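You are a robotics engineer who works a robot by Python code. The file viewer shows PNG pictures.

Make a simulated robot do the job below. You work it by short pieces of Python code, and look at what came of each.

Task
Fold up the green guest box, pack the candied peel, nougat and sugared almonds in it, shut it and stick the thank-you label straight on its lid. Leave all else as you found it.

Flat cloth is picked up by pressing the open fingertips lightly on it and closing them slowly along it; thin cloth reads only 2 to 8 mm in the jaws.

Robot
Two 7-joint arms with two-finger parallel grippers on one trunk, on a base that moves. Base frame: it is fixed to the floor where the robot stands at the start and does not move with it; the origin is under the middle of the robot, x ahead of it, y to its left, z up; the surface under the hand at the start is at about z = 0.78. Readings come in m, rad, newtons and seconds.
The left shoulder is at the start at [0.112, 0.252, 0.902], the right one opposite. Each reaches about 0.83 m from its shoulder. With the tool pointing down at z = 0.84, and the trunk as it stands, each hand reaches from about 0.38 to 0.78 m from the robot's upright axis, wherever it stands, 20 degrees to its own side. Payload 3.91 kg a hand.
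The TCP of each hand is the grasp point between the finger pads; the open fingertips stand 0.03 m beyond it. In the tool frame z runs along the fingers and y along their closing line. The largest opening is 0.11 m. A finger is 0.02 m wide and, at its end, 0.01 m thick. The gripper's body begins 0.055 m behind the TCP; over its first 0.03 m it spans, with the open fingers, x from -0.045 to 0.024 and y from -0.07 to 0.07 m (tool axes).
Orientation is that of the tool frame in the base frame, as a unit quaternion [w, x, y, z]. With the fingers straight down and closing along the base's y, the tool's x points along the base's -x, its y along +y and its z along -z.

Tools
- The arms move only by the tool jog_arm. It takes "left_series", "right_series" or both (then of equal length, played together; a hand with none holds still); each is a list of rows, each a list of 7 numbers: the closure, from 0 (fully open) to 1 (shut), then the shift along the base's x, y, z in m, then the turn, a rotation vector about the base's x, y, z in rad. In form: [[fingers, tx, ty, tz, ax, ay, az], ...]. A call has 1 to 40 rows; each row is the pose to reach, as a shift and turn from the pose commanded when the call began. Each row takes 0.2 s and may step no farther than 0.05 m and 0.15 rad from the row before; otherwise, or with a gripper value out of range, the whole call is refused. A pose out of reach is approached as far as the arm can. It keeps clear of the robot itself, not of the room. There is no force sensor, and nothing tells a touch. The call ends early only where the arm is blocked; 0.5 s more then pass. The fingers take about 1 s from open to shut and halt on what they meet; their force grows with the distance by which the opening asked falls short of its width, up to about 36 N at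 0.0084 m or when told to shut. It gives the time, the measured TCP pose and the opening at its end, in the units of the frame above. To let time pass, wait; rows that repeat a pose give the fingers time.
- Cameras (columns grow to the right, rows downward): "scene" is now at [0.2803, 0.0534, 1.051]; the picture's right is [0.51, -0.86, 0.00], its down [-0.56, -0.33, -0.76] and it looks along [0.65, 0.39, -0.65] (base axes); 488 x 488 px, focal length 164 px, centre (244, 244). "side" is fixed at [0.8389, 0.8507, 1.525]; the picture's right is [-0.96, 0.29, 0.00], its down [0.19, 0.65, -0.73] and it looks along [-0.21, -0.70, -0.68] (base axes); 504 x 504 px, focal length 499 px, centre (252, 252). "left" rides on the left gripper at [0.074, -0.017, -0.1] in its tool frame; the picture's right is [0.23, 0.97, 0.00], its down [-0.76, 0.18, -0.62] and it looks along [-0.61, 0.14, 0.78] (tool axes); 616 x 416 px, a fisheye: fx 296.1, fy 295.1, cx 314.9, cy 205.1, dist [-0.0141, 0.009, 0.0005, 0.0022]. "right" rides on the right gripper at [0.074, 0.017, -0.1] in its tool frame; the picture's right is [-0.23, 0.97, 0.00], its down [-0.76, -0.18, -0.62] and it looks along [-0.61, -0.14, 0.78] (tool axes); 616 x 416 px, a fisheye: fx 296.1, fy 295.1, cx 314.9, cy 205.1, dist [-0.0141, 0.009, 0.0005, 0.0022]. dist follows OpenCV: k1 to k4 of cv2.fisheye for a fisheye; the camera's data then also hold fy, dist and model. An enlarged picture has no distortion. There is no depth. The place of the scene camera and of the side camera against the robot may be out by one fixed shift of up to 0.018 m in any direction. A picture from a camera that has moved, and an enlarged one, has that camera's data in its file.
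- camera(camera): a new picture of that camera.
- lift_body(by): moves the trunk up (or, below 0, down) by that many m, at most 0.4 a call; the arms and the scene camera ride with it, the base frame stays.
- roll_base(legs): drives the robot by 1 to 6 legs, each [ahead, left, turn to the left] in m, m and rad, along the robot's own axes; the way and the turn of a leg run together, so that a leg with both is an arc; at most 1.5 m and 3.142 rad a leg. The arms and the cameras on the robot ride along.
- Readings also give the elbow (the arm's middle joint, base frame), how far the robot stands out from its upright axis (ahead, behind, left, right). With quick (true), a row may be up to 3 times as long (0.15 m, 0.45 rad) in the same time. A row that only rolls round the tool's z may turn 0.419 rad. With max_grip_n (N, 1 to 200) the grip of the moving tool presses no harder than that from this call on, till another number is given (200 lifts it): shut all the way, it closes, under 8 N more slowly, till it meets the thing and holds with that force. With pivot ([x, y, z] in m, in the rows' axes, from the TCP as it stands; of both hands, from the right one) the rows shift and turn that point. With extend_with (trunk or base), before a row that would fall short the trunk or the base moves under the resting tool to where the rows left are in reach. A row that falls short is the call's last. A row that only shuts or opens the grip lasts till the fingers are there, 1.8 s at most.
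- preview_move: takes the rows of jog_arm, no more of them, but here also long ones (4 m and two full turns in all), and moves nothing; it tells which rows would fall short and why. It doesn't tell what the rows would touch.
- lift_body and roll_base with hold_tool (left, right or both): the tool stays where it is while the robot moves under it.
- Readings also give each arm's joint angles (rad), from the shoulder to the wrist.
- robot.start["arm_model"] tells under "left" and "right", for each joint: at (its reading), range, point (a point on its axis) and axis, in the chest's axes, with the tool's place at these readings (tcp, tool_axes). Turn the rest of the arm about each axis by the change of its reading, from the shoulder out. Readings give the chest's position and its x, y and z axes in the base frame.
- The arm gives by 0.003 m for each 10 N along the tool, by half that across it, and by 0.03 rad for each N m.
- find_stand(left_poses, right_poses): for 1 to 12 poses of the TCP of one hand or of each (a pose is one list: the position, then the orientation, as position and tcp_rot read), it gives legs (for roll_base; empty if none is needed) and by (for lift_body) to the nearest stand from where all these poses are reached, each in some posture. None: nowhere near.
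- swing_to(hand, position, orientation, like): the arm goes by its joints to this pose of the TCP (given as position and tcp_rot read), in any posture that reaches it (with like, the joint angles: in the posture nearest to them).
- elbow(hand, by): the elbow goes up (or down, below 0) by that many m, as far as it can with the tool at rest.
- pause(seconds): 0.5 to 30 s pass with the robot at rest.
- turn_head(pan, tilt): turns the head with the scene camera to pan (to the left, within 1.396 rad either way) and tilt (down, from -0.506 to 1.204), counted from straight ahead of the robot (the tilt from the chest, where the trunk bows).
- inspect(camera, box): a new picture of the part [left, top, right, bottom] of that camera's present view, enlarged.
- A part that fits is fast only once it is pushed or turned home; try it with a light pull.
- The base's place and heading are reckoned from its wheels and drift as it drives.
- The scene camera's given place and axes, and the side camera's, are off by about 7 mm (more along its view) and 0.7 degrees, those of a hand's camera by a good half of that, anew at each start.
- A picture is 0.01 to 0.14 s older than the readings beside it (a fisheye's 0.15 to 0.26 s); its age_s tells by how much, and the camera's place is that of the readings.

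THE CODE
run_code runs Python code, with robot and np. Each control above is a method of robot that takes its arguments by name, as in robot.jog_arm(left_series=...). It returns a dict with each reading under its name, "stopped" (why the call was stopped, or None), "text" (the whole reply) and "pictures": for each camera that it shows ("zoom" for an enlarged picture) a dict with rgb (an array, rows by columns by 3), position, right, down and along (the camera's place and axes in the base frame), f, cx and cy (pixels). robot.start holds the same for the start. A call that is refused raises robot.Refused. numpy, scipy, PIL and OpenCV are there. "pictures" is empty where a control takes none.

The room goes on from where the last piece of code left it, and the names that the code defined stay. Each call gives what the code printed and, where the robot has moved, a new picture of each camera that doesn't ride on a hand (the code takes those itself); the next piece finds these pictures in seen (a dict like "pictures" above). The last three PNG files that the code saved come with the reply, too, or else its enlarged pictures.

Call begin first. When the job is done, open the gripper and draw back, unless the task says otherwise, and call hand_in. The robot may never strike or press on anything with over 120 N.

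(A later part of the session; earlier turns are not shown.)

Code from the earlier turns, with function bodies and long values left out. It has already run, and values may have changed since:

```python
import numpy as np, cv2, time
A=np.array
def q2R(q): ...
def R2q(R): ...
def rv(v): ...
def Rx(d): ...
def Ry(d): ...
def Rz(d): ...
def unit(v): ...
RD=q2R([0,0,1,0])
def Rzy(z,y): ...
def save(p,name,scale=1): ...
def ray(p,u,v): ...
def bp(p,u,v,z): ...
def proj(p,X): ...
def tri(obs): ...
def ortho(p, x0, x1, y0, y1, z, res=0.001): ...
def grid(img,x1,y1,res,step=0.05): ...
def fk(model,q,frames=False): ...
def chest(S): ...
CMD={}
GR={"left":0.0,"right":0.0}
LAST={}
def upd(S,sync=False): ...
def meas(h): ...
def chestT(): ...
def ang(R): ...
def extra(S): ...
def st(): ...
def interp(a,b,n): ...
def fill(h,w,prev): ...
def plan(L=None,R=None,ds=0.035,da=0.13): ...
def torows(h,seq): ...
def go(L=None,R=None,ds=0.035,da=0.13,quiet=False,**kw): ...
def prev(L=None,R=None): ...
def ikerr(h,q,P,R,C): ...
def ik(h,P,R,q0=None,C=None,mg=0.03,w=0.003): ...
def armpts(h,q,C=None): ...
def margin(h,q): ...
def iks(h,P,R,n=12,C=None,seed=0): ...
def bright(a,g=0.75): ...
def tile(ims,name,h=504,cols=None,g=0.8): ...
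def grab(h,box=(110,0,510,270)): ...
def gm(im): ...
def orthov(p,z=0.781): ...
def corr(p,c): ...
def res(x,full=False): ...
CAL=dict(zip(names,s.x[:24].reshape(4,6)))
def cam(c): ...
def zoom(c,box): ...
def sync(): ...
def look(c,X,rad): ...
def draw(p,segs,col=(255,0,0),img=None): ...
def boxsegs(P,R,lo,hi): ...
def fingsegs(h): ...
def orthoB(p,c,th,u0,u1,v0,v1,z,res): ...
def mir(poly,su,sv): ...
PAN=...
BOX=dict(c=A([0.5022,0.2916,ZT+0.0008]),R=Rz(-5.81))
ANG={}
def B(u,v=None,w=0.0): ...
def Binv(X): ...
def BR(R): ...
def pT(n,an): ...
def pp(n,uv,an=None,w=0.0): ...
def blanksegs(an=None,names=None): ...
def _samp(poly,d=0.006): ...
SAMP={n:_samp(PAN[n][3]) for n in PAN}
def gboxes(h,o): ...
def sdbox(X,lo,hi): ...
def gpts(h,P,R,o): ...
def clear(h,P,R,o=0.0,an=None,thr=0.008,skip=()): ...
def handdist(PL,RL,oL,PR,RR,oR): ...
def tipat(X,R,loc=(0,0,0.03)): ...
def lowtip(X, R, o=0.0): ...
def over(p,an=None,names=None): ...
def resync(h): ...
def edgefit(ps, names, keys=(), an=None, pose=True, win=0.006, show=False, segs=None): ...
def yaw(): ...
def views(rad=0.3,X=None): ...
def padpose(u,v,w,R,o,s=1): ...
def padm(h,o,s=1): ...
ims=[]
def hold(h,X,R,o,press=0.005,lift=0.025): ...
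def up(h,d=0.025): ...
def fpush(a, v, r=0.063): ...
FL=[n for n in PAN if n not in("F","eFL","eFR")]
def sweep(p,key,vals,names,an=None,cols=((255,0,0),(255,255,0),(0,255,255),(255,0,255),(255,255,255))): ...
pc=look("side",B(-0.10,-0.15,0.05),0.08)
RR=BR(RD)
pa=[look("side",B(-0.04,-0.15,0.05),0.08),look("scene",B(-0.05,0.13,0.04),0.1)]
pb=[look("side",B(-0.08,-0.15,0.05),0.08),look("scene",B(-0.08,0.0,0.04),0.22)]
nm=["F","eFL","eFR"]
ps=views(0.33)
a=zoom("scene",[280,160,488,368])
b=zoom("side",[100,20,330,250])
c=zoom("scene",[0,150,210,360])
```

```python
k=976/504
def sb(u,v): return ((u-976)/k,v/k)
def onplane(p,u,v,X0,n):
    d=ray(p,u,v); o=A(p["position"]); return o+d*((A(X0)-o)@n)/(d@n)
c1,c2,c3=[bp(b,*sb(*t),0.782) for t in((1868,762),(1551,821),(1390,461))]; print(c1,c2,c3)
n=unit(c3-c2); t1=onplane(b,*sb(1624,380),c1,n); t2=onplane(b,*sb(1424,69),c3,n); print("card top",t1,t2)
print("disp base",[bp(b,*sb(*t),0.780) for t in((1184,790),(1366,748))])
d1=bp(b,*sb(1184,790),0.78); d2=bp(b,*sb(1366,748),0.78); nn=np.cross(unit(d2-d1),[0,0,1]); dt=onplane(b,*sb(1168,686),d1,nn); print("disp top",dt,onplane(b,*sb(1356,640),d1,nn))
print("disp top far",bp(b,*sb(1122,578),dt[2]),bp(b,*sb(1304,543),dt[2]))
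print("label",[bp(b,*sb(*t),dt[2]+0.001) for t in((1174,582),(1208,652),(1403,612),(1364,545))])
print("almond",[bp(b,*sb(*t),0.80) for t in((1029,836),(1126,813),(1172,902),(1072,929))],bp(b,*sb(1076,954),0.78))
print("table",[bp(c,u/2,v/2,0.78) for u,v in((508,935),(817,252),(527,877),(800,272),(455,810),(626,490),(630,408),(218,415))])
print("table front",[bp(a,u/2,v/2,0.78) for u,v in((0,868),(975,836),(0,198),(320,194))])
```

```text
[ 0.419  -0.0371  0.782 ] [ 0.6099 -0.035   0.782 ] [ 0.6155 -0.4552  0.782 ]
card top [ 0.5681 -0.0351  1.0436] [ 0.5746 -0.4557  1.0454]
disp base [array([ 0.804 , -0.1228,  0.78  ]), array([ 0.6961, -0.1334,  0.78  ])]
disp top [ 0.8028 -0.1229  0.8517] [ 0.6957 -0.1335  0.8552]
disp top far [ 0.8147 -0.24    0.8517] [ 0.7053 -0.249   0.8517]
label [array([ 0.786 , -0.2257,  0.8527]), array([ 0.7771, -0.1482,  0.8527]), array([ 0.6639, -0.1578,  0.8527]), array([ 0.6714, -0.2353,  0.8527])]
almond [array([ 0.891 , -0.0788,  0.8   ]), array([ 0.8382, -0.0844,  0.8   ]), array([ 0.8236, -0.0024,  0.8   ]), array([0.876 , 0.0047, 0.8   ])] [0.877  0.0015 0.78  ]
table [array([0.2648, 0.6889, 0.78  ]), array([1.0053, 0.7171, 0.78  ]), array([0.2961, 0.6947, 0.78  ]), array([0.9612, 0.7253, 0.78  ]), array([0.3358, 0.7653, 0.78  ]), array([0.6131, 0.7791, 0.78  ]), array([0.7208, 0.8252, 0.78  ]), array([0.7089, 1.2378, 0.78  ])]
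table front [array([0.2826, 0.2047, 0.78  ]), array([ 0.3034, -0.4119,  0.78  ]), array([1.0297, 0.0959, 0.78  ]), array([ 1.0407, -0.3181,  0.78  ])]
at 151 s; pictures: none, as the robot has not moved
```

```python
lib6=r'''
def sdcard(X):
    # triangular prism of the instruction card
    nf=unit([-(1.045-0.782),0,0.57-0.419]); nb=unit([(1.045-0.782),0,0.612-0.57])
    d=np.stack([(X-[0.419,0,0.782])@nf,(X-[0.612,0,0.782])@nb,X[:,1]+0.035,-0.457-X[:,1],X[:,2]-1.046],-1)
    return np.linalg.norm(np.maximum(d,0),axis=1)*0.85+np.minimum(d.max(1),0)
ENV={"card":sdcard,"disp":lambda X:sdbox(X,(0.69,-0.25,0.7),(0.815,-0.122,0.854)),"tray":lambda X:sdbox(X,(0.33,0.765,0.7),(0.62,1.25,0.83)),
 "card2":lambda X:sdbox(X,(0.70,0.82,0.7),(0.90,1.25,1.05)),"tab":lambda X:sdbox(X,(0.27,-0.65,0.72),(1.04,1.6,0.78)),"wall":lambda X:np.minimum(1.04-X[:,0],X[:,1]+0.66)}
def armsph(h,q,C=None):
    p=armpts(h,q,C); S=[(p[1]+(p[3]-p[1])*t,0.06) for t in np.linspace(0.3,1,6)]
    S+=[(p[4]+(p[5]-p[4])*t,r) for t,r in((-.3,.055),(0,.05),(.2,.06),(.4,.066),(.6,.062),(.8,.045),(1,.058))]
    return A([s[0] for s in S]),A([s[1] for s in S])
def check(h,W,ans=None,thr=0.012,ds=0.03,da=0.2,q=None,C=None,other=True,start=None,skip=(),verbose=True):
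    """walk the waypoints with a predicted posture; print the least clearances"""
    cur=start or (CMD[h][0],CMD[h][1],GR[h]); q=A(LAST[h+"_joint angles"]) if q is None else q; worst={}; oh="right" if h=="left" else "left"
    def note(k,d,i):
        if k not in worst or d<worst[k][0]: worst[k]=(round(float(d),4),i)
    Po,Ro=meas(oh); So,ro=armsph(oh,LAST[oh+"_joint angles"]); gbo=gboxes(oh,LAST[oh+"_opening"])
    for i,w in enumerate(W):
        nx=fill(h,w,cur); k=max(int(np.ceil(np.linalg.norm(nx[0]-cur[0])/ds)),int(np.ceil(ang(nx[1]@cur[1].T)/da)),1)
        for j,(P,R,g) in enumerate(interp(cur,nx,k)):
            q,e=ik(h,P,R,q,C); note("ik",0.02-e*10,i); note("jlim",margin(h,q)/5,i); o=(1-g)*0.11
            S,r=armsph(h,q,C); G=gpts(h,P,R,o); Gall=np.vstack(list(G.values())); Gn=np.vstack([v for kk,v in G.items() if not kk.startswith("tip")])
            for n,f in ENV.items(): note("arm-"+n,(f(S)-r).min(),i); note("hand-"+n,f(Gn if n=="tab" else Gall).min(),i)
            if other:
                note("arm-arm",(np.linalg.norm(S[:,None]-So[None],axis=2)-r[:,None]-ro[None]).min(),i)
                note("hand-hand",min(sdbox((Gall-Po)@Ro,*b).min() for b in gbo.values()),i)
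            if ans is None or j==k-1:
                an=ANG if ans is None else {**ANG,**ans[i]}
                for n,kk,d in clear(h,P,R,o,an,thr,skip):
                    if n!="table": note(n+"-"+kk,d/1000,i)
                for n in PAN:
                    if n in skip: continue
                    X=pp(n,SAMP[n][::3],an); note(n+"-arm",(np.linalg.norm(S[:,None]-X[None],axis=2)-r[:,None]).min(),i)
        cur=nx
    bad={k:v for k,v in worst.items() if v[0]<thr}
    if verbose: print("check",h,bad,"q",np.round(q,2))
    return bad,q
'''
open("lib6.py","w").write(lib6); exec(lib6)
RL=BR(Rx(-15)@Rz(-90)@RD)
W=[(lowtip(B(0.005,0.02,0.16),RL,0.09),RL,1-0.09/0.11),(lowtip(B(0.005,0.02,0.03),RL,0.09),RL)]
check("left",W); go(L=W,quiet=True)
hold("left",B(0.005,0.02,0),RL,0.09,press=0.003); st()
P,R=CMD["left"]; D=A([-0.085,0.09,0]); 
W=[(P+D,Rz(2.6)@R)]; check("left",W); go(L=W,ds=0.012)
up("left",0.03); go(L=[(CMD["left"][0]+[0,0,0.12],),([0.42,0.60,1.08],RD,0.5)],quiet=True); sync()
c_old=BOX["c"].copy(); BOX["c"]=BOX["c"]+D; BOX["R"]=Rz(0)
ps=views(0.35); tile([over(p) for p in ps],"a.png",h=700,g=1)
```

```text
check left {} q [ 1.82  0.28 -1.74  1.33  1.61 -1.1  -0.59]
L [0.5138 0.3192 0.8147] err mm [2.1 1.1 4.1] rot deg [-0.   0.1  0.1] open 0.0899 q [ 1.77  0.25 -1.74  1.26  1.59 -1.07 -0.62]
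R [0.3283 0.1208 1.1309] err mm [-0.9 -1.  -0.8] rot deg [ 0.  -0.1 -0. ] open 0.0552 q [ 2.66  0.8  -1.8   2.18 -1.05  1.53 -1.83]
check left {'base-tip+': (-0.0009, 0), 'base-tip-': (-0.0013, 0), 'F-tip-': (-0.0033, 0), 'F-sh-': (-0.0056, 0), 'F-body': (-0.0014, 0), 'eFL-body': (0.0016, 0), 'SL-tip+': (0.0012, 0)} q [ 1.78  0.61 -1.82  1.78  1.42 -1.01 -0.38]
L [0.4285 0.4062 0.8146] err mm [ 1.8 -1.9  4. ] rot deg [-0.4 -0.  -0.1] open 0.0896 q [ 1.8   0.61 -1.84  1.79  1.43 -0.99 -0.38]
R [0.3306 0.1214 1.1315] err mm [ 1.4 -0.4 -0.2] rot deg [0. 0. 0.] open 0.0552 q [ 2.66  0.8  -1.8   2.18 -1.04  1.53 -1.83]
at 165 s; pictures: scene, side, a.png
```

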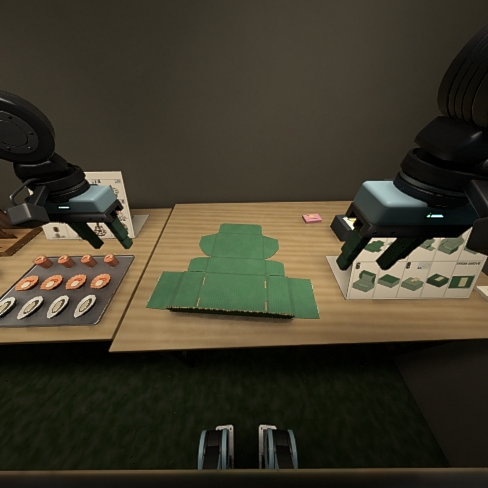

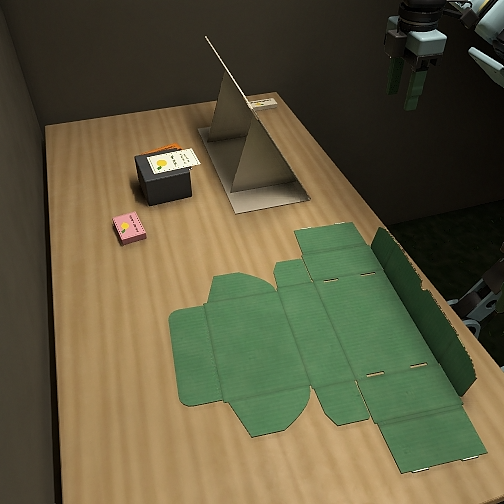

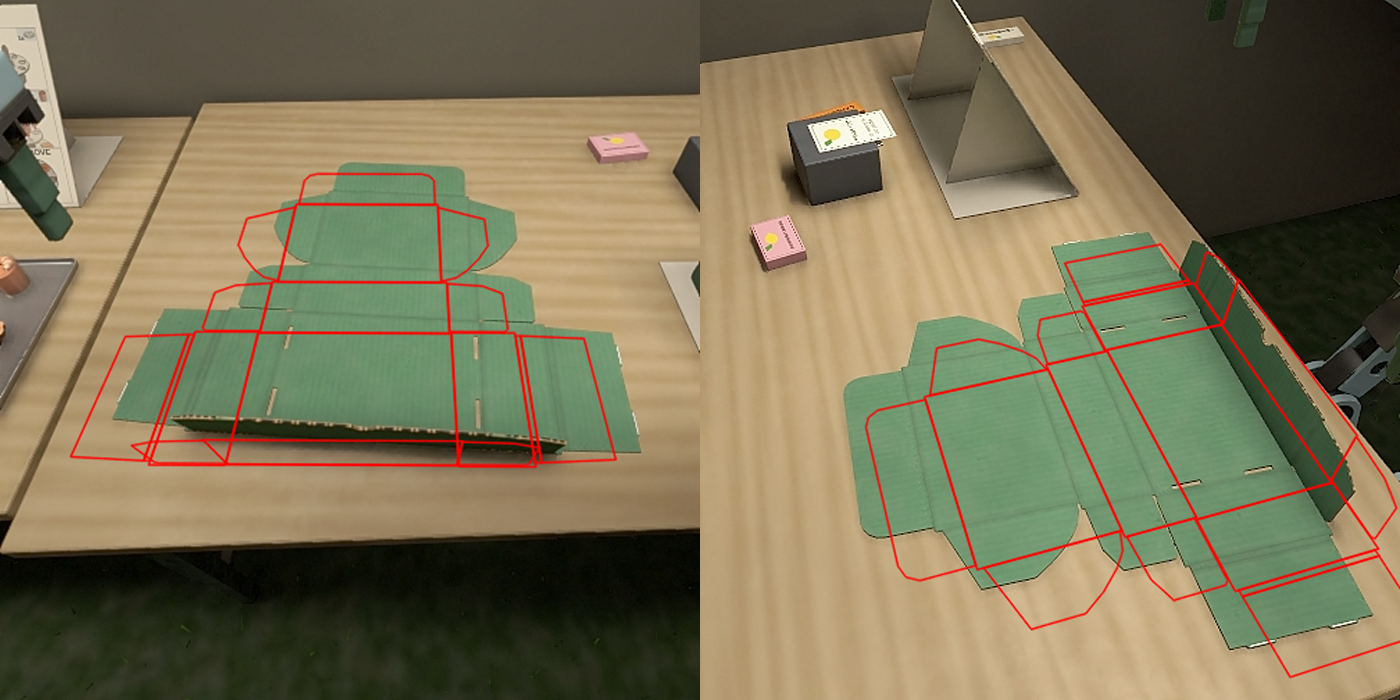

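```python
BOX["c"][:2]=[0.443,0.352]; BOX["R"]=Rz(-3.5)
edgefit(ps,FL,win=0.016); edgefit(ps,FL,win=0.006); tile([over(p) for p in ps],"a.png",h=600,g=1)
def chestat(z,bx=None,by=None):
    x=np.interp(z,[0.914,1.05,1.158,1.169,1.26],[0.096,0.078,0.0421,0.0358,-0.02]); th=np.interp(z,[0.914,1.158,1.169,1.26],[41.1,25.6,24.9,17])
    b=LAST["robot x, y, heading"]; return A([x+(b[0] if bx is None else bx),b[1] if by is None else by,z]),Ry(th)
print(LAST["chest position"],LAST["chest axes"])
nrm=unit([0.0695,0.025,0])
Rw=BR(Rz(19.8)@Ry(4)@Rz(-90)@RD); Pw=tipat(B(0.289,0.14,0),Rw,(0,0.02,0.03)); print(Pw,Rw)
for z,bx in((1.17,-0.03),(1.05,-0.03),(1.05,0.02),(1.1,0.05),(1.0,0.02)):
    C=chestat(z,bx,0.34); q,e=ik("left",Pw,Rw,C=C); print(z,bx,round(e,4),np.round(q,2))
```

```text
fit n 109 med mm 0.35 c [0.4434 0.3482 0.781 ] yaw -3.32 {}
fit n 109 med mm 0.34 c [0.4434 0.3482 0.781 ] yaw -3.33 {}
[0.0071, 0.3005, 1.1713] [[0.9122, 0.0014, -0.4098], [-0.0016, 1.0, 0.0], [0.4098, 0.0007, 0.9122]]
[0.7229 0.4661 0.8123] [[-0.2835  0.9566 -0.0669]
 [ 0.959   0.2828 -0.0198]
 [ 0.     -0.0698 -0.9976]]
1.17 -0.03 0.0719 [ 1.78 -0.07 -1.67  0.19  1.62 -1.16 -1.01]
1.05 -0.03 0.029 [ 2.09 -0.09 -1.7   0.2   1.71 -1.46 -1.  ]
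1.05 0.02 0.0006 [ 2.12  0.06 -1.73  0.54  1.74 -1.52 -0.81]
1.1 0.05 0.0004 [ 1.99  0.12 -1.75  0.66  1.72 -1.43 -0.75]
1.0 0.02 0.0004 [ 2.25  0.11 -1.69  0.64  1.75 -1.6  -0.76]
at 165 s; pictures: a.png
```

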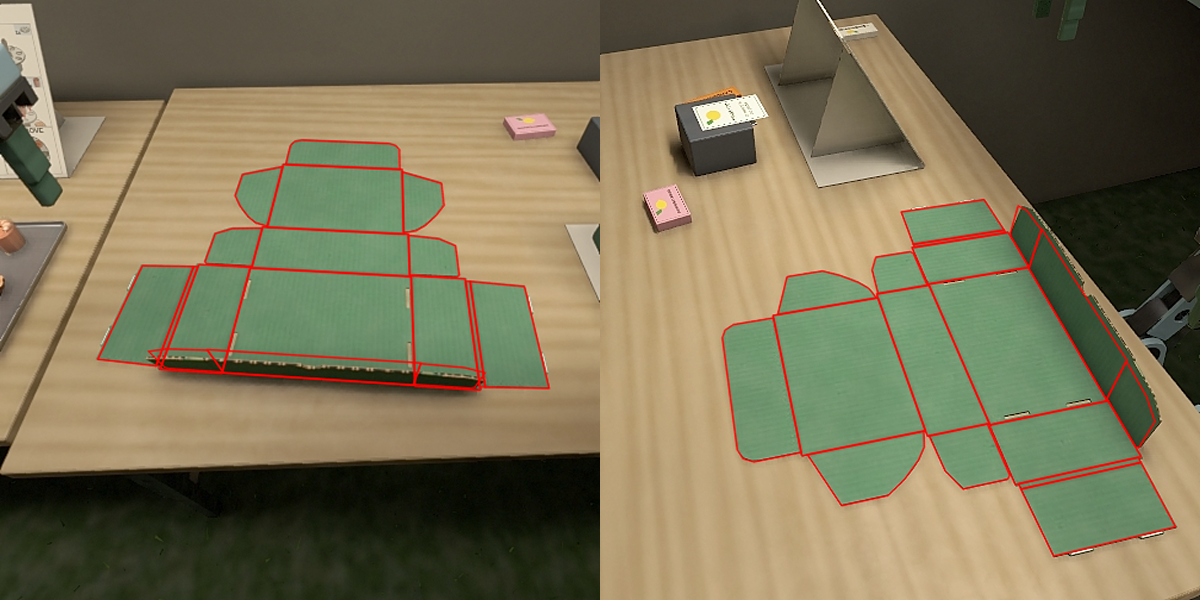

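```python
def solveang(p,uv,n,pt,key,lo=-30,hi=200,an=None):
    an=dict(ANG if an is None else an); vals=np.arange(lo,hi,0.25); e=[np.linalg.norm(proj(p,pp(n,pt,{**an,key:a}))-uv) for a in vals]; i=int(np.argmin(e)); return vals[i],round(e[i],1)
pc=look("side",B(-0.08,-0.15,0.05),0.06); i1=sweep(pc,"F",[78,86],["F","eFR"])
go(R=[([0.40,0.05,1.22],RD,0.5)],quiet=True)
q=A(LAST["right_joint angles"]); like=q+[0,0,0,0,np.pi,-2*q[5],np.pi]; print(like)
S=robot.swing_to(hand="right",position=[0.40,0.05,1.22],orientation=[0,0,1,0],like=[float(x) for x in like]); upd(S,True); print(extra(S)); st()
robot.pause(seconds=15)
pc=look("side",B(-0.08,-0.15,0.05),0.06); i2=sweep(pc,"F",[78,86],["F","eFR"]); tile([i1,i2],"a.png",h=500,g=1)
go(L=[([0.42,0.58,1.16],RD,0.5)],R=[([0.40,0.12,1.20],RD,0.5)],quiet=True)
S=robot.roll_base(legs=[[0.07,0.045,0.0]]); upd(S,True); print(extra(S),S["robot x, y, heading"])
S=robot.lift_body(by=-0.08); upd(S,True); print(extra(S),S["chest position"],S["chest axes"]); st()
```

```text
[ 2.691   0.845  -1.744   1.792   2.1116 -1.812   0.9736]
[]
L [0.422  0.5998 1.0788] err mm [0. 0. 0.] rot deg [0. 0. 0.] open 0.0552 q [ 2.38  1.02 -1.75  1.93  1.82 -1.65  0.9 ]
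R [0.4012 0.05   1.2199] err mm [0. 0. 0.] rot deg [0. 0. 0.] open 0.0552 q [ 2.63  0.85 -1.66  1.79  2.08 -1.85  1.  ]
[] [0.0371, 0.3495, 0.003]
[] [0.0952, 0.3469, 1.0921] [[0.8572, 0.0018, -0.5149], [-0.0021, 1.0, 0.0], [0.5149, 0.001, 0.8572]]
L [0.489  0.6268 1.0817] err mm [0. 0. 0.] rot deg [0. 0. 0.] open 0.0552 q [ 2.3   0.93 -1.21  1.9   1.86 -2.01  1.05]
R [0.4701 0.1648 1.1201] err mm [0. 0. 0.] rot deg [0. 0. 0.] open 0.0552 q [ 2.4   0.68 -1.21  1.86  1.98 -2.01  1.32]
at 192 s; pictures: scene, side, a.png
```

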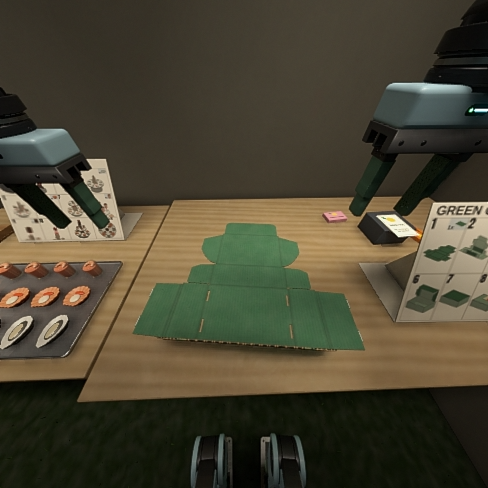

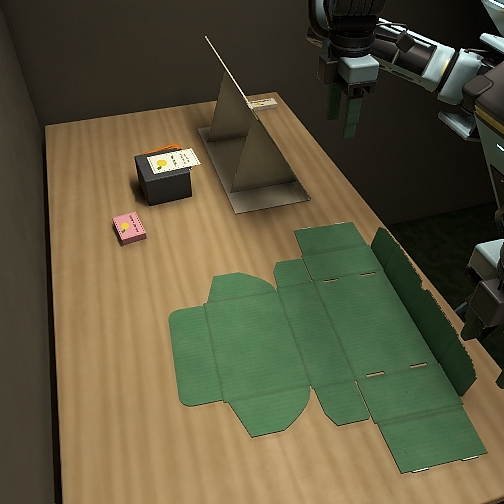

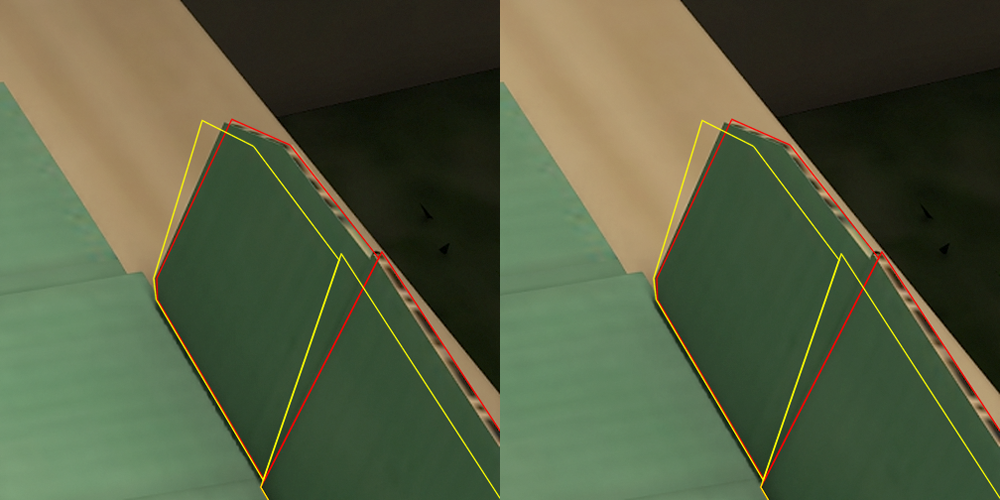

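```python
lib7=r'''
SIDEFIX=[np.eye(3),np.zeros(3)]
def fixp(p,c):
    p=corr(p,CAL[c])
    if c=="side":
        R,t=SIDEFIX; p["position"]=R@p["position"]+t
        for k in("right","down","along"): p[k]=R@p[k]
    return p
def cam(c): return fixp(robot.camera(camera=c)["pictures"][c],c)
def zoom(c,box): return fixp(robot.inspect(camera=c,box=[int(x) for x in box])["pictures"]["zoom"],c)
def look(c,X,rad):
    p=cam(c); X=A(X,float); u,v=proj(p,X)
    d=X-p["position"]; e1=unit(np.cross(d,p["down"])); e2=unit(np.cross(d,e1))
    uv=proj(p,A([X+rad*e for e in (e1,-e1,e2,-e2)])); r=max(np.abs(uv-[u,v]).max(),20); H,W=p["rgb"].shape[:2]; r=min(r,H/2-1)
    u=np.clip(u,r,W-r); v=np.clip(v,r,H-r)
    return zoom(c,[u-r,v-r,u+r,v+r])
def regside(ps,names,win=0.008):
    edgefit([ps[1]],names,win=win); cs,Rs=BOX["c"].copy(),BOX["R"].copy()
    edgefit([ps[0]],names,win=win); dR=BOX["R"]@Rs.T; dt=BOX["c"]-dR@cs
    SIDEFIX[0],SIDEFIX[1]=dR@SIDEFIX[0],dR@SIDEFIX[1]+dt
'''
open("lib7.py","w").write(lib7); exec(lib7)
ANG["F"]=79
ps=views(0.3); regside(ps,FL)
pl=look("left",B(0.15,0.15,0),0.2); c_=BOX["c"].copy(),BOX["R"].copy(); edgefit([pl],FL); BOX["c"],BOX["R"]=c_
tile([over(ps[0]),over(pl)],"a.png",h=600,g=1)
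RR=BR(Rx(20)@Rz(90)@RD)
W=[(lowtip(B(0.005,-0.05,0.2),RR,0.06),RR,1-0.06/0.11),(lowtip(B(0.005,0.03,0.12),RR,0.06),),(lowtip(B(0.005,0.03,0.02),RR,0.06),)]; check("right",W); WR=W
ow=0.045; Ew=A([0.2894,0.14])
def wingpad(a,dl,w=0.0,lean=0):
    E=Binv(pp("WL",Ew,{"B":a})); d=A([np.cos(np.radians(a)),0,np.sin(np.radians(a))])
    R=BR(Rx(-lean)@Rz(19.8*np.cos(np.radians(a)))@Ry(4)@Rz(-90)@RD)
    n=unit(d*0.94+[0,0.34,0]); return (tipat(B(E-dl*n+[0,0,w]),R,(0,ow/2,0.03)),R,1-ow/0.11)
W=[wingpad(0,-0.006,0.15),wingpad(0,-0.006,0.01)]; check("left",W)
aa=[0,10,20,30,40,50,60]; check("left",[wingpad(a,0.003,0,a/3) for a in aa],[{"B":a} for a in aa],start=W[-1])
```

```text
fit n 104 med mm 0.24 c [0.443  0.3482 0.781 ] yaw -3.39 {}
fit n 39 med mm 0.27 c [0.4447 0.3474 0.781 ] yaw -3.14 {}
fit n 83 med mm 0.13 c [0.4457 0.349  0.781 ] yaw -3.19 {}
check right {'jlim': (0.011, 0)} q [ 1.77  0.39 -1.42  1.99  1.27 -1.36  0.04]
check left {'ik': (0.0022, 0), 'jlim': (0.006, 0), 'WL-tip+': (0.0117, 1)} q [ 1.99 -0.11 -1.47  0.19  1.47 -1.53 -0.98]
check left {'ik': (0.0117, 0), 'lid-tip-': (0.0039, 0), 'WL-tip+': (-0.0021, 4), 'WL-tip-': (0.0032, 0)} q [ 2.09  0.55 -1.27  1.4   1.81 -1.64 -0.58]
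at 192 s; pictures: a.png
```

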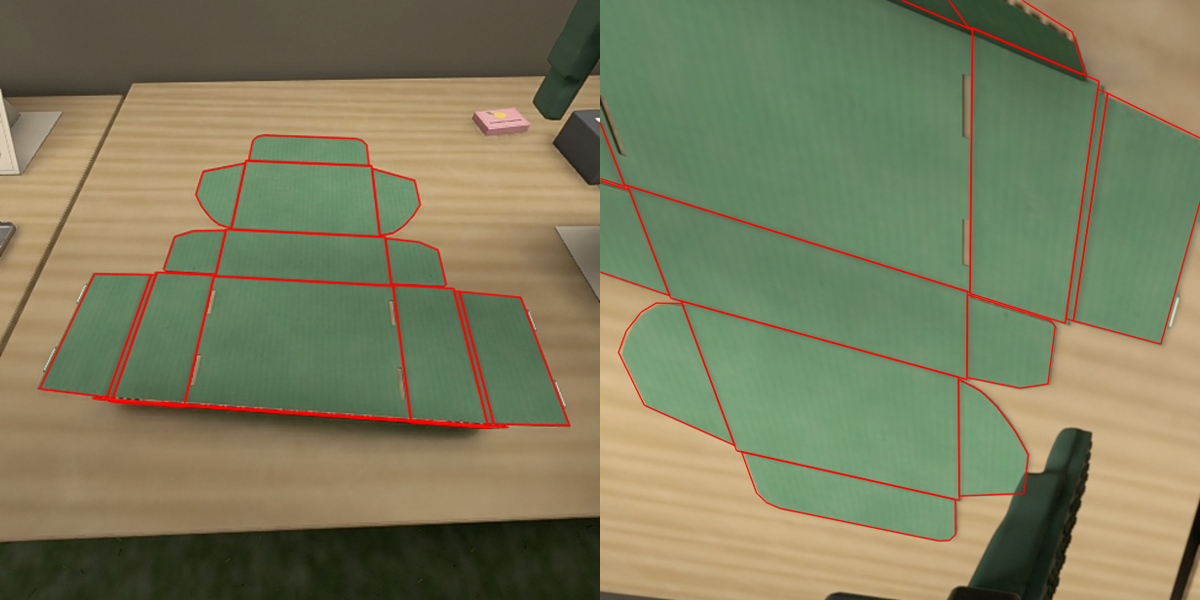

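```python
go(R=WR,quiet=True); hold("right",B(0.005,0.03,0),RR,0.06,press=0.005)
W=[(CMD["left"][0]+[0.1,-0.03,-0.1],BR(Rz(-40)@RD)),wingpad(0,-0.008,0.05),wingpad(0,-0.008,0.008)]; check("left",W); go(L=W); resync("left")
go(L=[wingpad(0,-0.006,-0.0015)],ds=0.004)
def padX(h,o,s=1): P,R=meas(h); return P+R@[0,s*o/2,0.03]
for dl in (0.0,0.002,0.0035):
    go(L=[wingpad(0,dl,-0.0015)],quiet=True); print(dl,Binv(padX("left",ow)),LAST["left_opening"])
ims=[look("left",padX("left",ow),0.04)]
for a in (2,5,10,15):
    go(L=[wingpad(a,0.0035,-0.0015,a/3)],quiet=True); print(a,Binv(padX("left",ow)),LAST["left_opening"])
ims+=[look("left",padX("left",ow),0.04),over(look("side",B(0.22,0.05,0.03),0.2),{"F":79,"B":15},["B","lid","T","WL","WR"])]
tile(ims,"a.png",h=560,g=0.8)
```

```text
check left {'ik': (-0.0261, 2), 'jlim': (0.008, 0), 'WL-tip+': (0.0113, 2), 'WL-tip-': (0.0111, 2)} q [ 1.98 -0.11 -1.45  0.19  1.45 -1.51 -0.99]
!! None ['left hand out of reach, approached as far as the arm can: row 14 (row 14: the arm is stretched; short by 0.011 m and 0.0 rad)']
L [0.728  0.4693 0.8514] err mm [0. 0. 0.] rot deg [0. 0. 0.] open 0.0452 q [ 2.03 -0.1  -1.4   0.22  1.42 -1.59 -0.97]
R [0.4534 0.3665 0.8141] err mm [ 2.7 -0.3  5.5] rot deg [ 0.4 -0.1  0.1] open 0.0606 q [ 1.84  0.4  -1.56  1.97  1.29 -1.22  0.06]
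Traceback (most recent call last):
  File "code38", line 2, in <module>
    W=[(CMD["left"][0]+[0.1,-0.03,-0.1],BR(Rz(-40)@RD)),wingpad(0,-0.008,0.05),wingpad(0,-0.008,0.008)]; check("left",W); go(L=W); resync("left")
                                                                                                                          ~~^^^^^
RuntimeError: move fell short
at 202 s; pictures: scene, side
```

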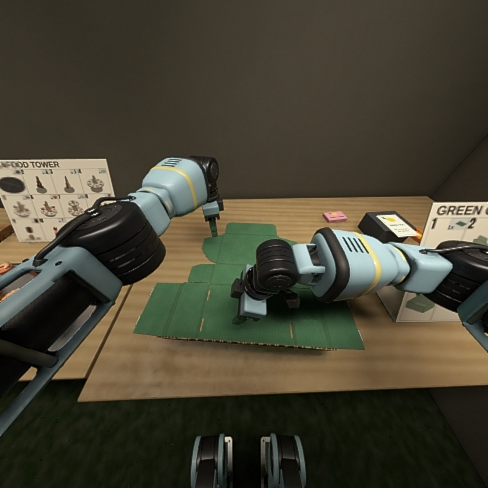

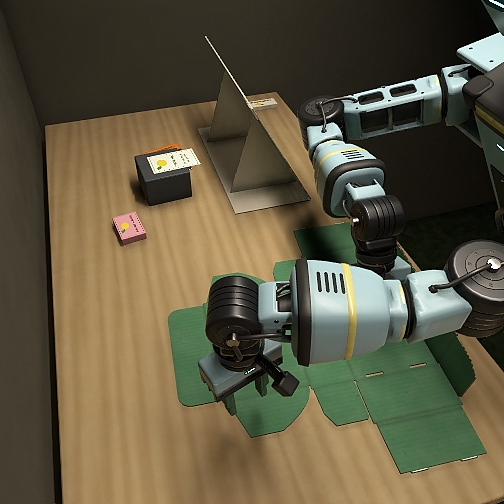

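```python
up("right",0.02); go(L=[(CMD["left"][0]+[-0.04,0,0.01],)],quiet=True)
S=robot.lift_body(by=-0.07,hold_tool="both"); upd(S,True); print(extra(S),S["chest position"],S["chest axes"]); st()
W=[wingpad(0,-0.008,0.04),wingpad(0,-0.008,0.008)]; check("left",W); prev(L=W)
```

```text
[] [0.107, 0.3468, 1.0289] [[0.8215, 0.0017, -0.5702], [-0.0021, 1.0, 0.0], [0.5702, 0.0012, 0.8215]]
L [0.6876 0.4687 0.8601] err mm [0. 0. 0.] rot deg [0. 0. 0.] open 0.0452 q [ 2.09  0.23 -1.26  0.99  1.39 -1.8  -0.55]
R [0.4543 0.3674 0.8334] err mm [0. 0. 0.] rot deg [0. 0. 0.] open 0.0605 q [ 2.03  0.39 -1.44  2.04  1.44 -1.36  0.12]
check left {'WL-tip+': (0.0113, 1), 'WL-tip-': (0.0111, 1)} q [ 2.09  0.05 -1.3   0.55  1.35 -1.69 -0.8 ]
every row is in reach
at 206 s; pictures: scene, side
```

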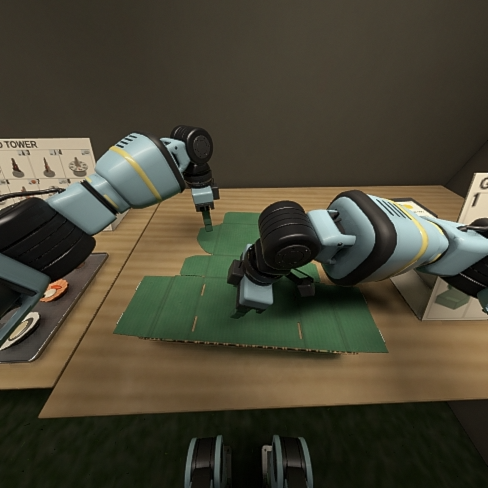

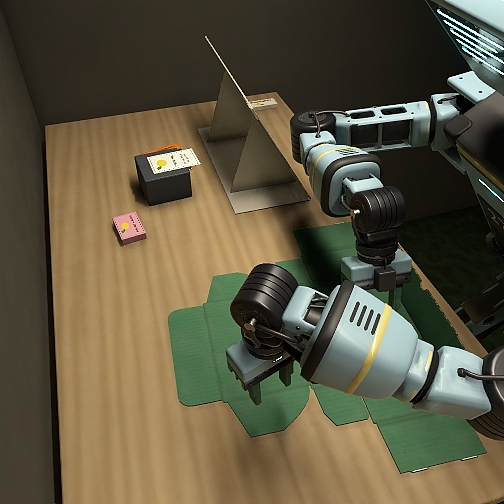

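```python
print(LAST["left_elbow"],LAST["right_elbow"])
hold("right",B(0.005,0.03,0),RR,0.06,press=0.005)
go(L=W); resync("left")
go(L=[wingpad(0,-0.006,-0.0015)],ds=0.004)
def padX(h,o,s=1): P,R=meas(h); return P+R@[0,s*o/2,0.03]
for dl in (0.0,0.002,0.0035):
    go(L=[wingpad(0,dl,-0.0015)],quiet=True); print(dl,Binv(padX("left",ow)),LAST["left_opening"])
ims=[look("left",padX("left",ow),0.04)]
for a in (2,5,10,15):
    go(L=[wingpad(a,0.0035,-0.0015,a/3)],quiet=True); print(a,Binv(padX("left",ow)),LAST["left_opening"])
ims+=[look("left",padX("left",ow),0.04),over(look("side",B(0.22,0.05,0.03),0.2),{"F":79,"B":15},["B","lid","T","WL","WR"])]
tile(ims,"a.png",h=560,g=0.8); print(LAST["left_elbow"],LAST["right_elbow"])
```

```text
[0.4506, 0.6482, 0.9963] [0.4378, -0.0054, 0.9743]
L [0.7294 0.4686 0.821 ] err mm [-0.   0.8  0.5] rot deg [-0.1 -0.1 -0.1] open 0.0452 q [ 2.09  0.05 -1.28  0.55  1.33 -1.69 -0.8 ]
R [0.4513 0.3666 0.8134] err mm [ 0.6 -0.2  4.8] rot deg [ 0.1 -0.1 -0.5] open 0.0604 q [ 1.99  0.4  -1.46  2.05  1.39 -1.34  0.13]
L [0.7274 0.4664 0.8111] err mm [-0.1 -0.8  0.1] rot deg [-0.1  0.1  0. ] open 0.0454 q [ 2.07  0.05 -1.28  0.56  1.32 -1.68 -0.8 ]
R [0.4513 0.3666 0.8134] err mm [ 0.6 -0.2  4.8] rot deg [ 0.1 -0.1 -0.5] open 0.0604 q [ 1.99  0.4  -1.46  2.05  1.39 -1.34  0.13]
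0.0 [0.2899 0.14   0.0003] 0.0456
0.002 [ 0.2889  0.1404 -0.0007] 0.0462
0.0035 [ 0.2872  0.1406 -0.0003] 0.046
2 [0.2869 0.1402 0.0053] 0.046
5 [0.2862 0.1402 0.0166] 0.0458
10 [0.2845 0.1404 0.0347] 0.0456
15 [0.2805 0.1405 0.0524] 0.0456
[0.4538, 0.6244, 1.0012] [0.4355, -0.0036, 0.9645]
at 215 s; pictures: scene, side, a.png
```

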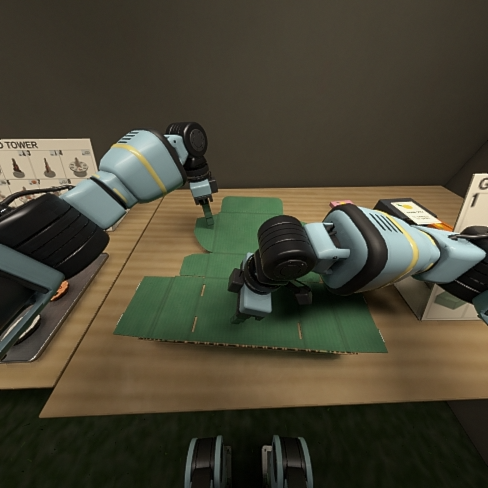

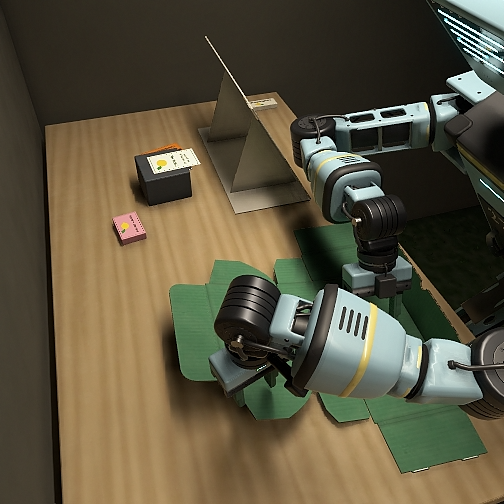

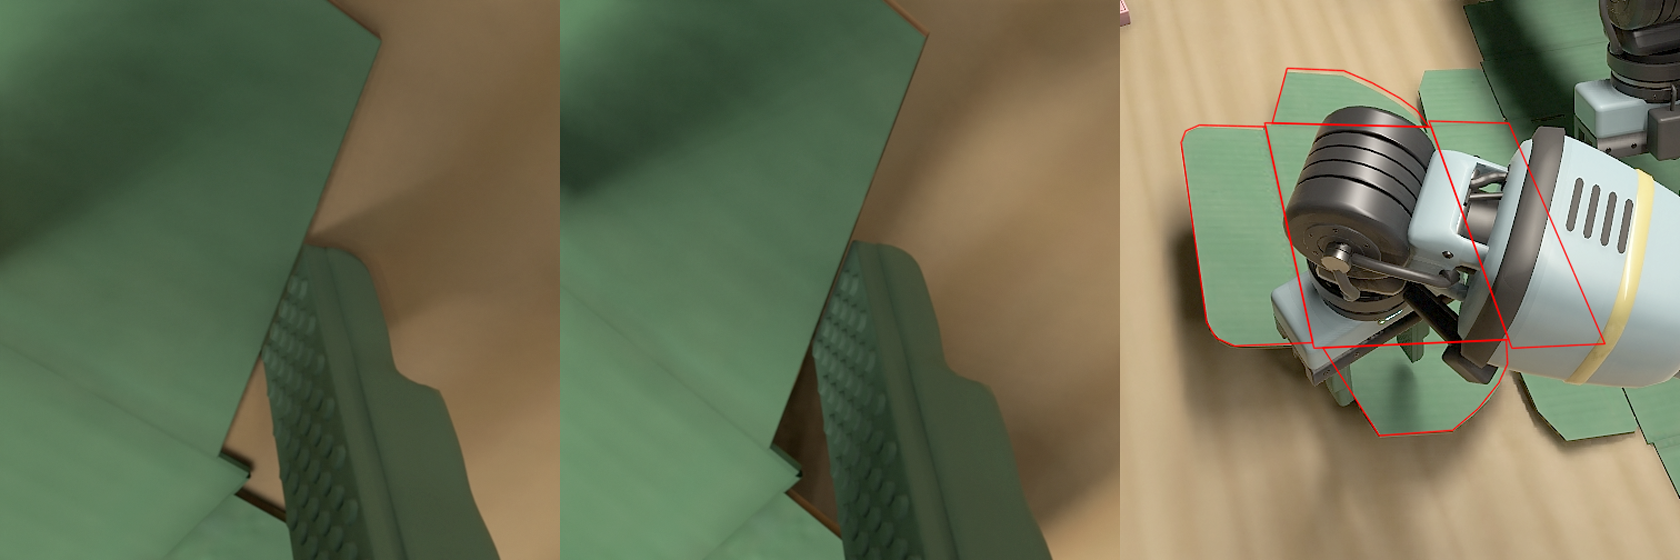

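```python
ims=[]
for aa in ((20,25,30),(35,40,45),(50,55,60)):
    go(L=[wingpad(a,0.003,-0.002,a/3) for a in aa],quiet=True,ds=0.02); a=aa[-1]; print(a,Binv(padX("left",ow)),LAST["left_opening"],LAST["left_elbow"])
    p=look("side",B(0.18,0.0,0.08),0.22); ims+=[over(p,{"F":79,"B":a-15,"lid":24},["B","lid","T","WL","WR","eBL","eBR"]),look("left",padX("left",ow),0.04)]
tile(ims[::2]+ims[1::2],"a.png",h=500,cols=3,g=0.85)
```

```text
30 [0.2581 0.1397 0.1029] 0.0451 [0.4508, 0.6591, 1.0154]
45 [0.2254 0.1402 0.1463] 0.0451 [0.4405, 0.6967, 1.0273]
60 [0.1823 0.1391 0.1781] 0.0451 [0.4269, 0.7367, 1.0305]
at 218 s; pictures: scene, side, a.png
```

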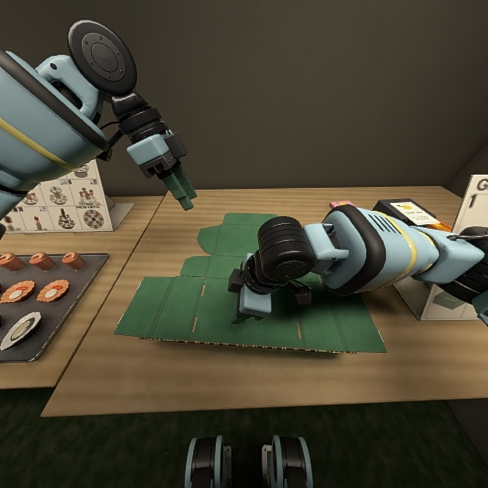

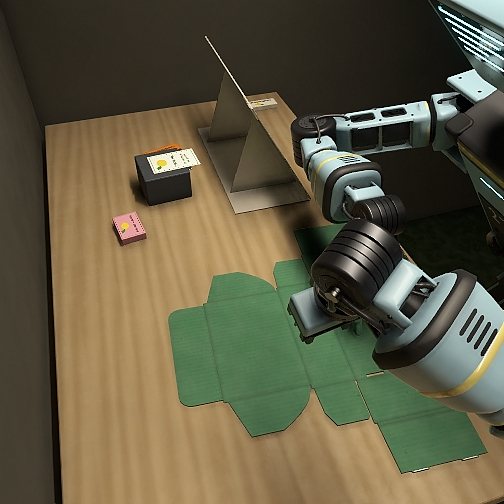

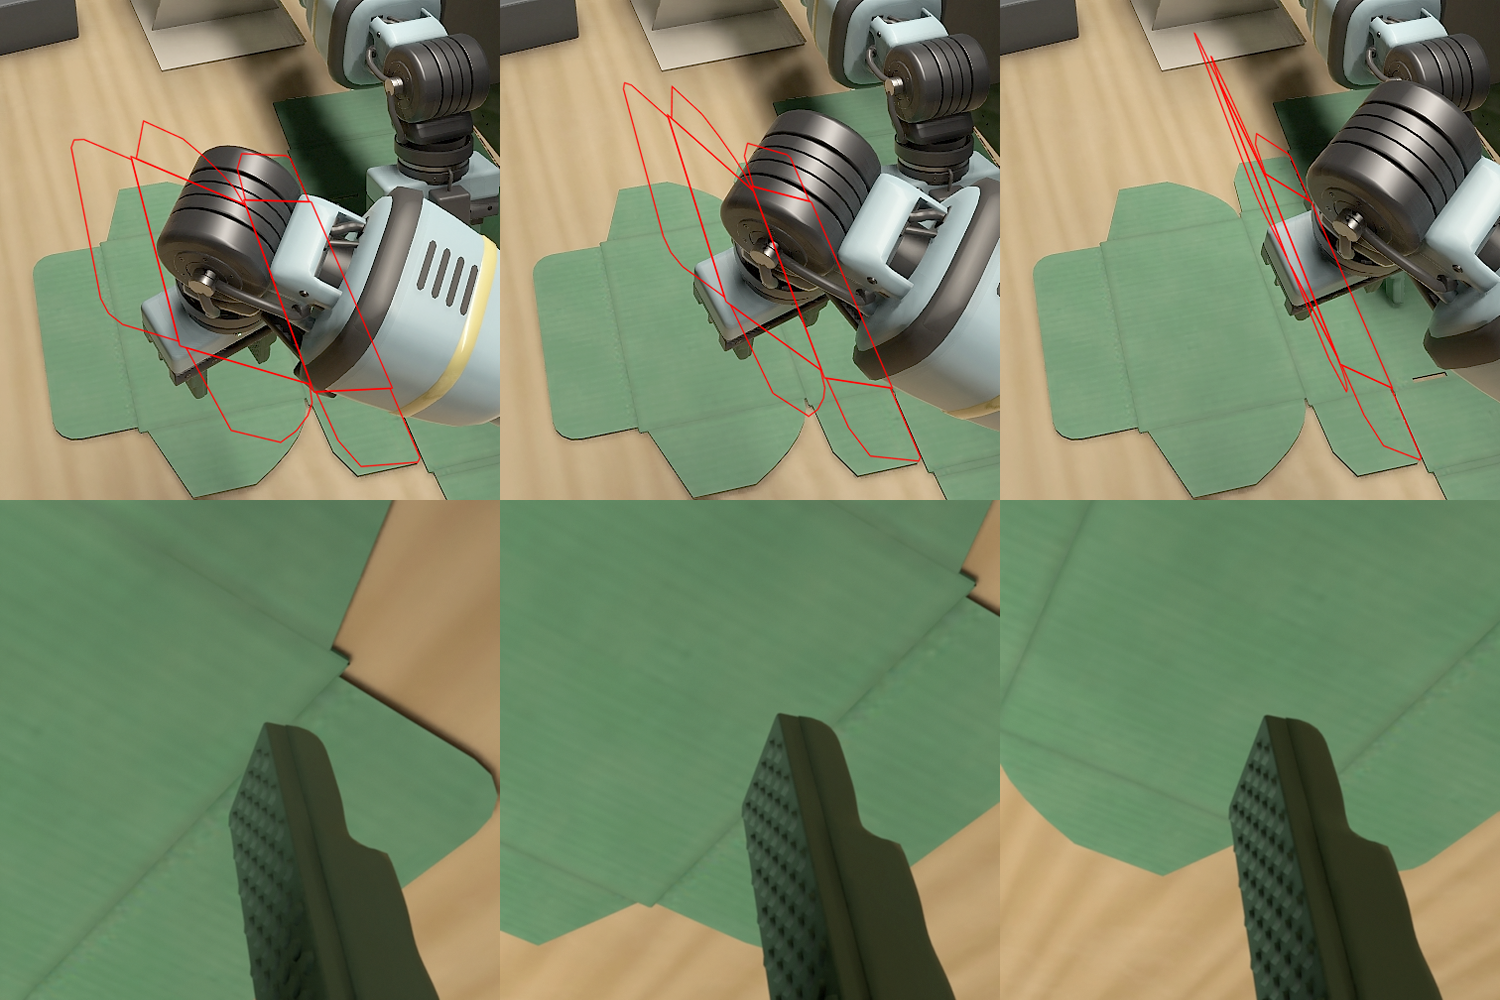

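```python
go(L=[(CMD["left"][0]+[0,0.08,0.0],BR(RD))],quiet=True)
up("right",0.03); sync()
go(R=[(CMD["right"][0]+[0,-0.03,0.08],)],quiet=True)
ps=views(0.3); edgefit(ps,FL); 
RR=BR(Rx(20)@Ry(-20)@RD)
W=[(lowtip(B(0.12,-0.03,0.1),RR),RR,1.0),(lowtip(B(0.248,0.01,0.03),RR),RR,1.0)]; bad,_=check("right",W); WR=W
def padarc(a,r0,dl):
    # (distance from the hinge, height) of the pad's lower edge for a flap of length r0 at angle a
    s,c=np.sin(np.radians(a)),np.cos(np.radians(a)); k=np.clip((a-28)/20,0,1)
    return (r0-dl*(1-k))*c-0.001*k, (r0-dl*(1-k))*s-0.0017-0.012*k
def wpad(a,dl=0.0035,dw=0.0):
    d,w=padarc(a,0.0695,dl); R=BR(Rx(-4)@RD); return (tipat(B(0.248,0.1105+d,w+dw),R,(0,0.0225,0.03)),R,1-0.045/0.11)
WL=[wpad(0,-0.008,0.05),wpad(0,-0.008,0.008)]; check("left",WL)
print(handdist(*wpad(64)[:2],0.045,*WR[-1][:2],0))
```

```text
fit n 102 med mm 0.28 c [0.4445 0.3466 0.781 ] yaw -3.03 {}
check right {'arm-card': (0.0048, 1)} q [ 2.02  0.31 -1.37  1.43  1.22 -1.25  1.22]
check left {'WL-tip+': (0.0102, 1), 'WL-tip-': (0.0096, 1)} q [ 2.15  0.35 -1.56  1.04  1.61 -1.52  0.63]
(0.03, 'body')
at 223 s; pictures: scene, side, 403_zoom.png, 405_zoom.png
```

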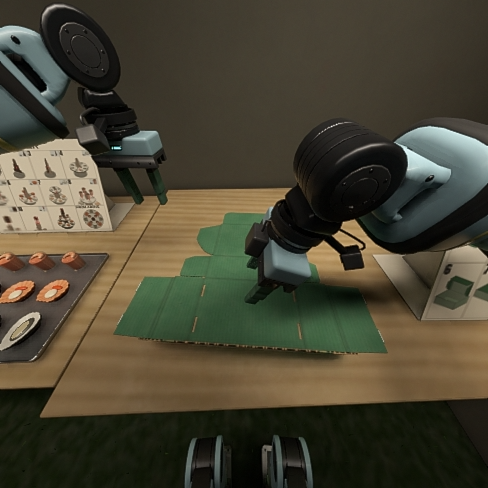

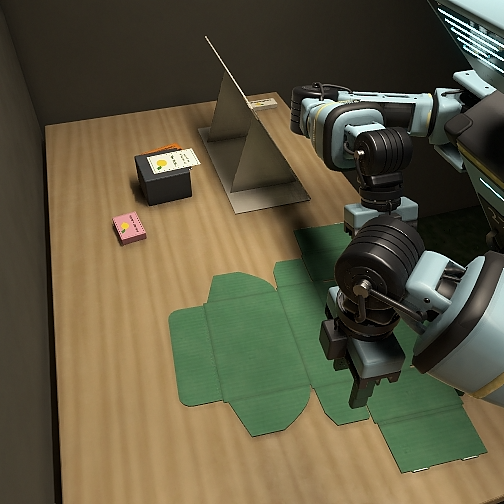

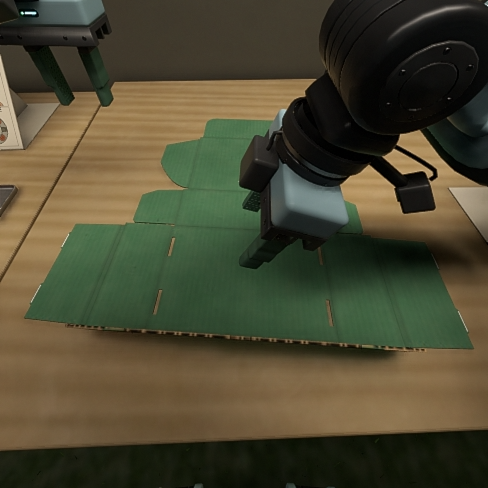

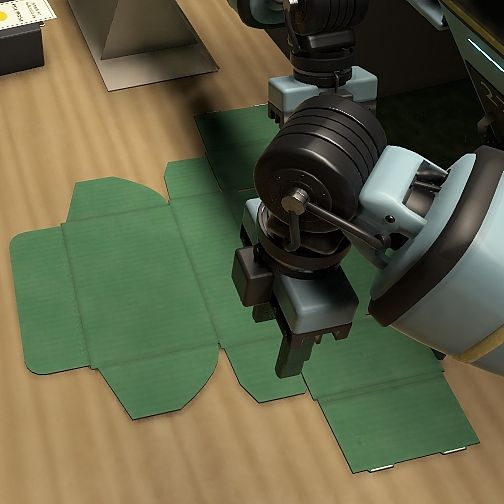

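```python
S=robot.elbow(hand="right",by=0.06); upd(S,True); print(extra(S),LAST["right_elbow"])
RR=BR(Rx(15)@Ry(-8)@RD)
WR=[(lowtip(B(0.12,0.02,0.1),RR),RR,1.0),(lowtip(B(0.248,0.0,0.03),RR),RR,1.0)]; bad,_=check("right",WR,thr=0.03)
print(handdist(*wpad(64)[:2],0.045,*WR[-1][:2],0))
assert all(v[0]>0.012 for k,v in bad.items() if k in("arm-card","ik","arm-arm","hand-hand"))
go(R=WR,quiet=True); print(LAST["right_elbow"]); hold("right",B(0.248,0.0,0),RR,0.0,press=0.005)
go(L=WL,quiet=True); resync("left"); go(L=[wpad(0,-0.006)],ds=0.004)
for dl in (0.001,0.0035):
    go(L=[wpad(0,dl)],quiet=True); print(dl,Binv(padX("left",ow)),LAST["left_opening"])
go(L=[wpad(a) for a in (3,7,12,18,24)],quiet=True); print(Binv(padX("left",ow)),LAST["left_opening"])
ims=[look("left",padX("left",ow),0.05)]
tile(ims,"a.png",h=500)
```

```text
[] [0.426, -0.0367, 1.0768]
check right {'ik': (0.0198, 1), 'lid-tip-': (0.0299, 1)} q [ 2.24  0.23 -1.66  1.17  1.68 -1.23  1.01]
(0.033, 'body')
[0.4582, 0.045, 1.031]
L [0.7016 0.4972 0.8126] err mm [ 0.6 -1.7  1.8] rot deg [ 0.1 -0.2  0.1] open 0.045 q [ 2.16  0.35 -1.59  1.04  1.62 -1.5   0.64]
R [0.6871 0.3258 0.8137] err mm [-0.5 -0.2  4.1] rot deg [ 0.2 -0.2  0. ] open 0.0001 q [ 2.2   0.23 -1.68  1.17  1.65 -1.18  1.01]
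0.001 [ 0.2474  0.1791 -0.0008] 0.0454
0.0035 [ 0.2483  0.179  -0.0018] 0.0459
[0.2495 0.1711 0.0244] 0.0458
at 236 s; pictures: scene, side, a.png
```

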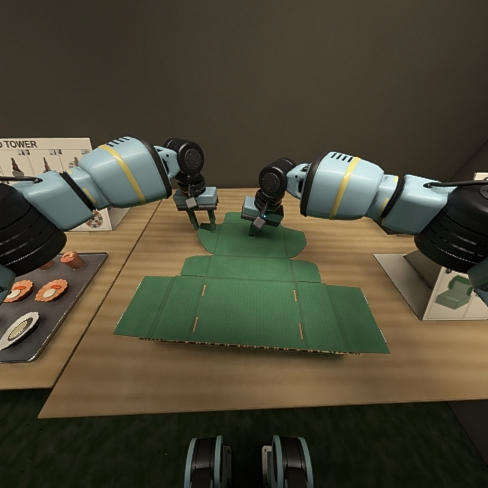

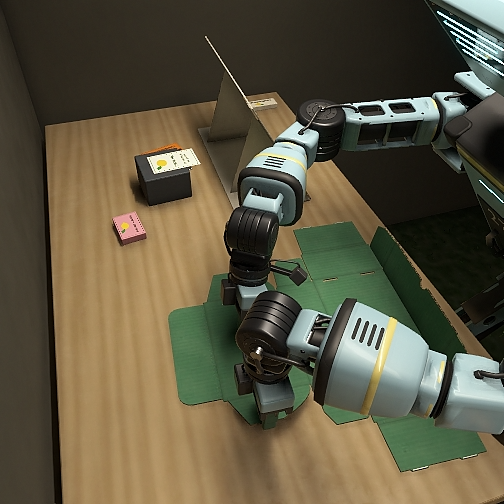

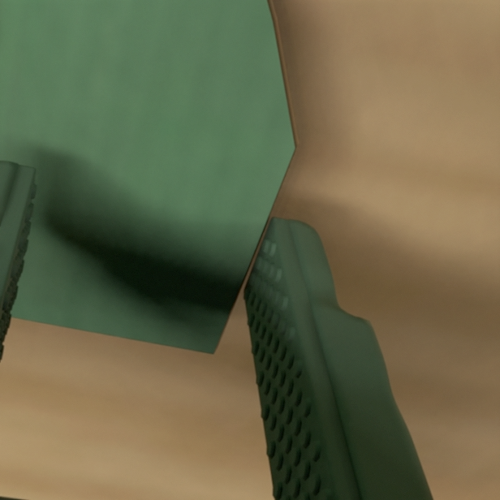

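```python
go(L=[wpad(a) for a in (30,36,42,48,54,60,66)],quiet=True); print(Binv(padX("left",ow)),LAST["left_opening"])
X=B(0.245,0.15,0.03); ims=[sweep(look("scene",X,0.07),"WL",[60,68],["WL"])]
P,R,g=wpad(66)
go(L=[wpad(55),wpad(45),(wpad(45)[0]+BOX["R"]@[0,0.012,0.03],),(wpad(45)[0]+BOX["R"]@[0,0.04,0.06],)],quiet=True)
ims.append(sweep(look("scene",X,0.07),"WL",[25,35],["WL"])); robot.pause(seconds=10)
ims.append(sweep(look("scene",X,0.07),"WL",[25,35],["WL"]))
tile(ims,"a.png",h=560,g=1)
```

```text
[0.2468 0.1372 0.0504] 0.0454
at 249 s; pictures: scene, side, a.png
```

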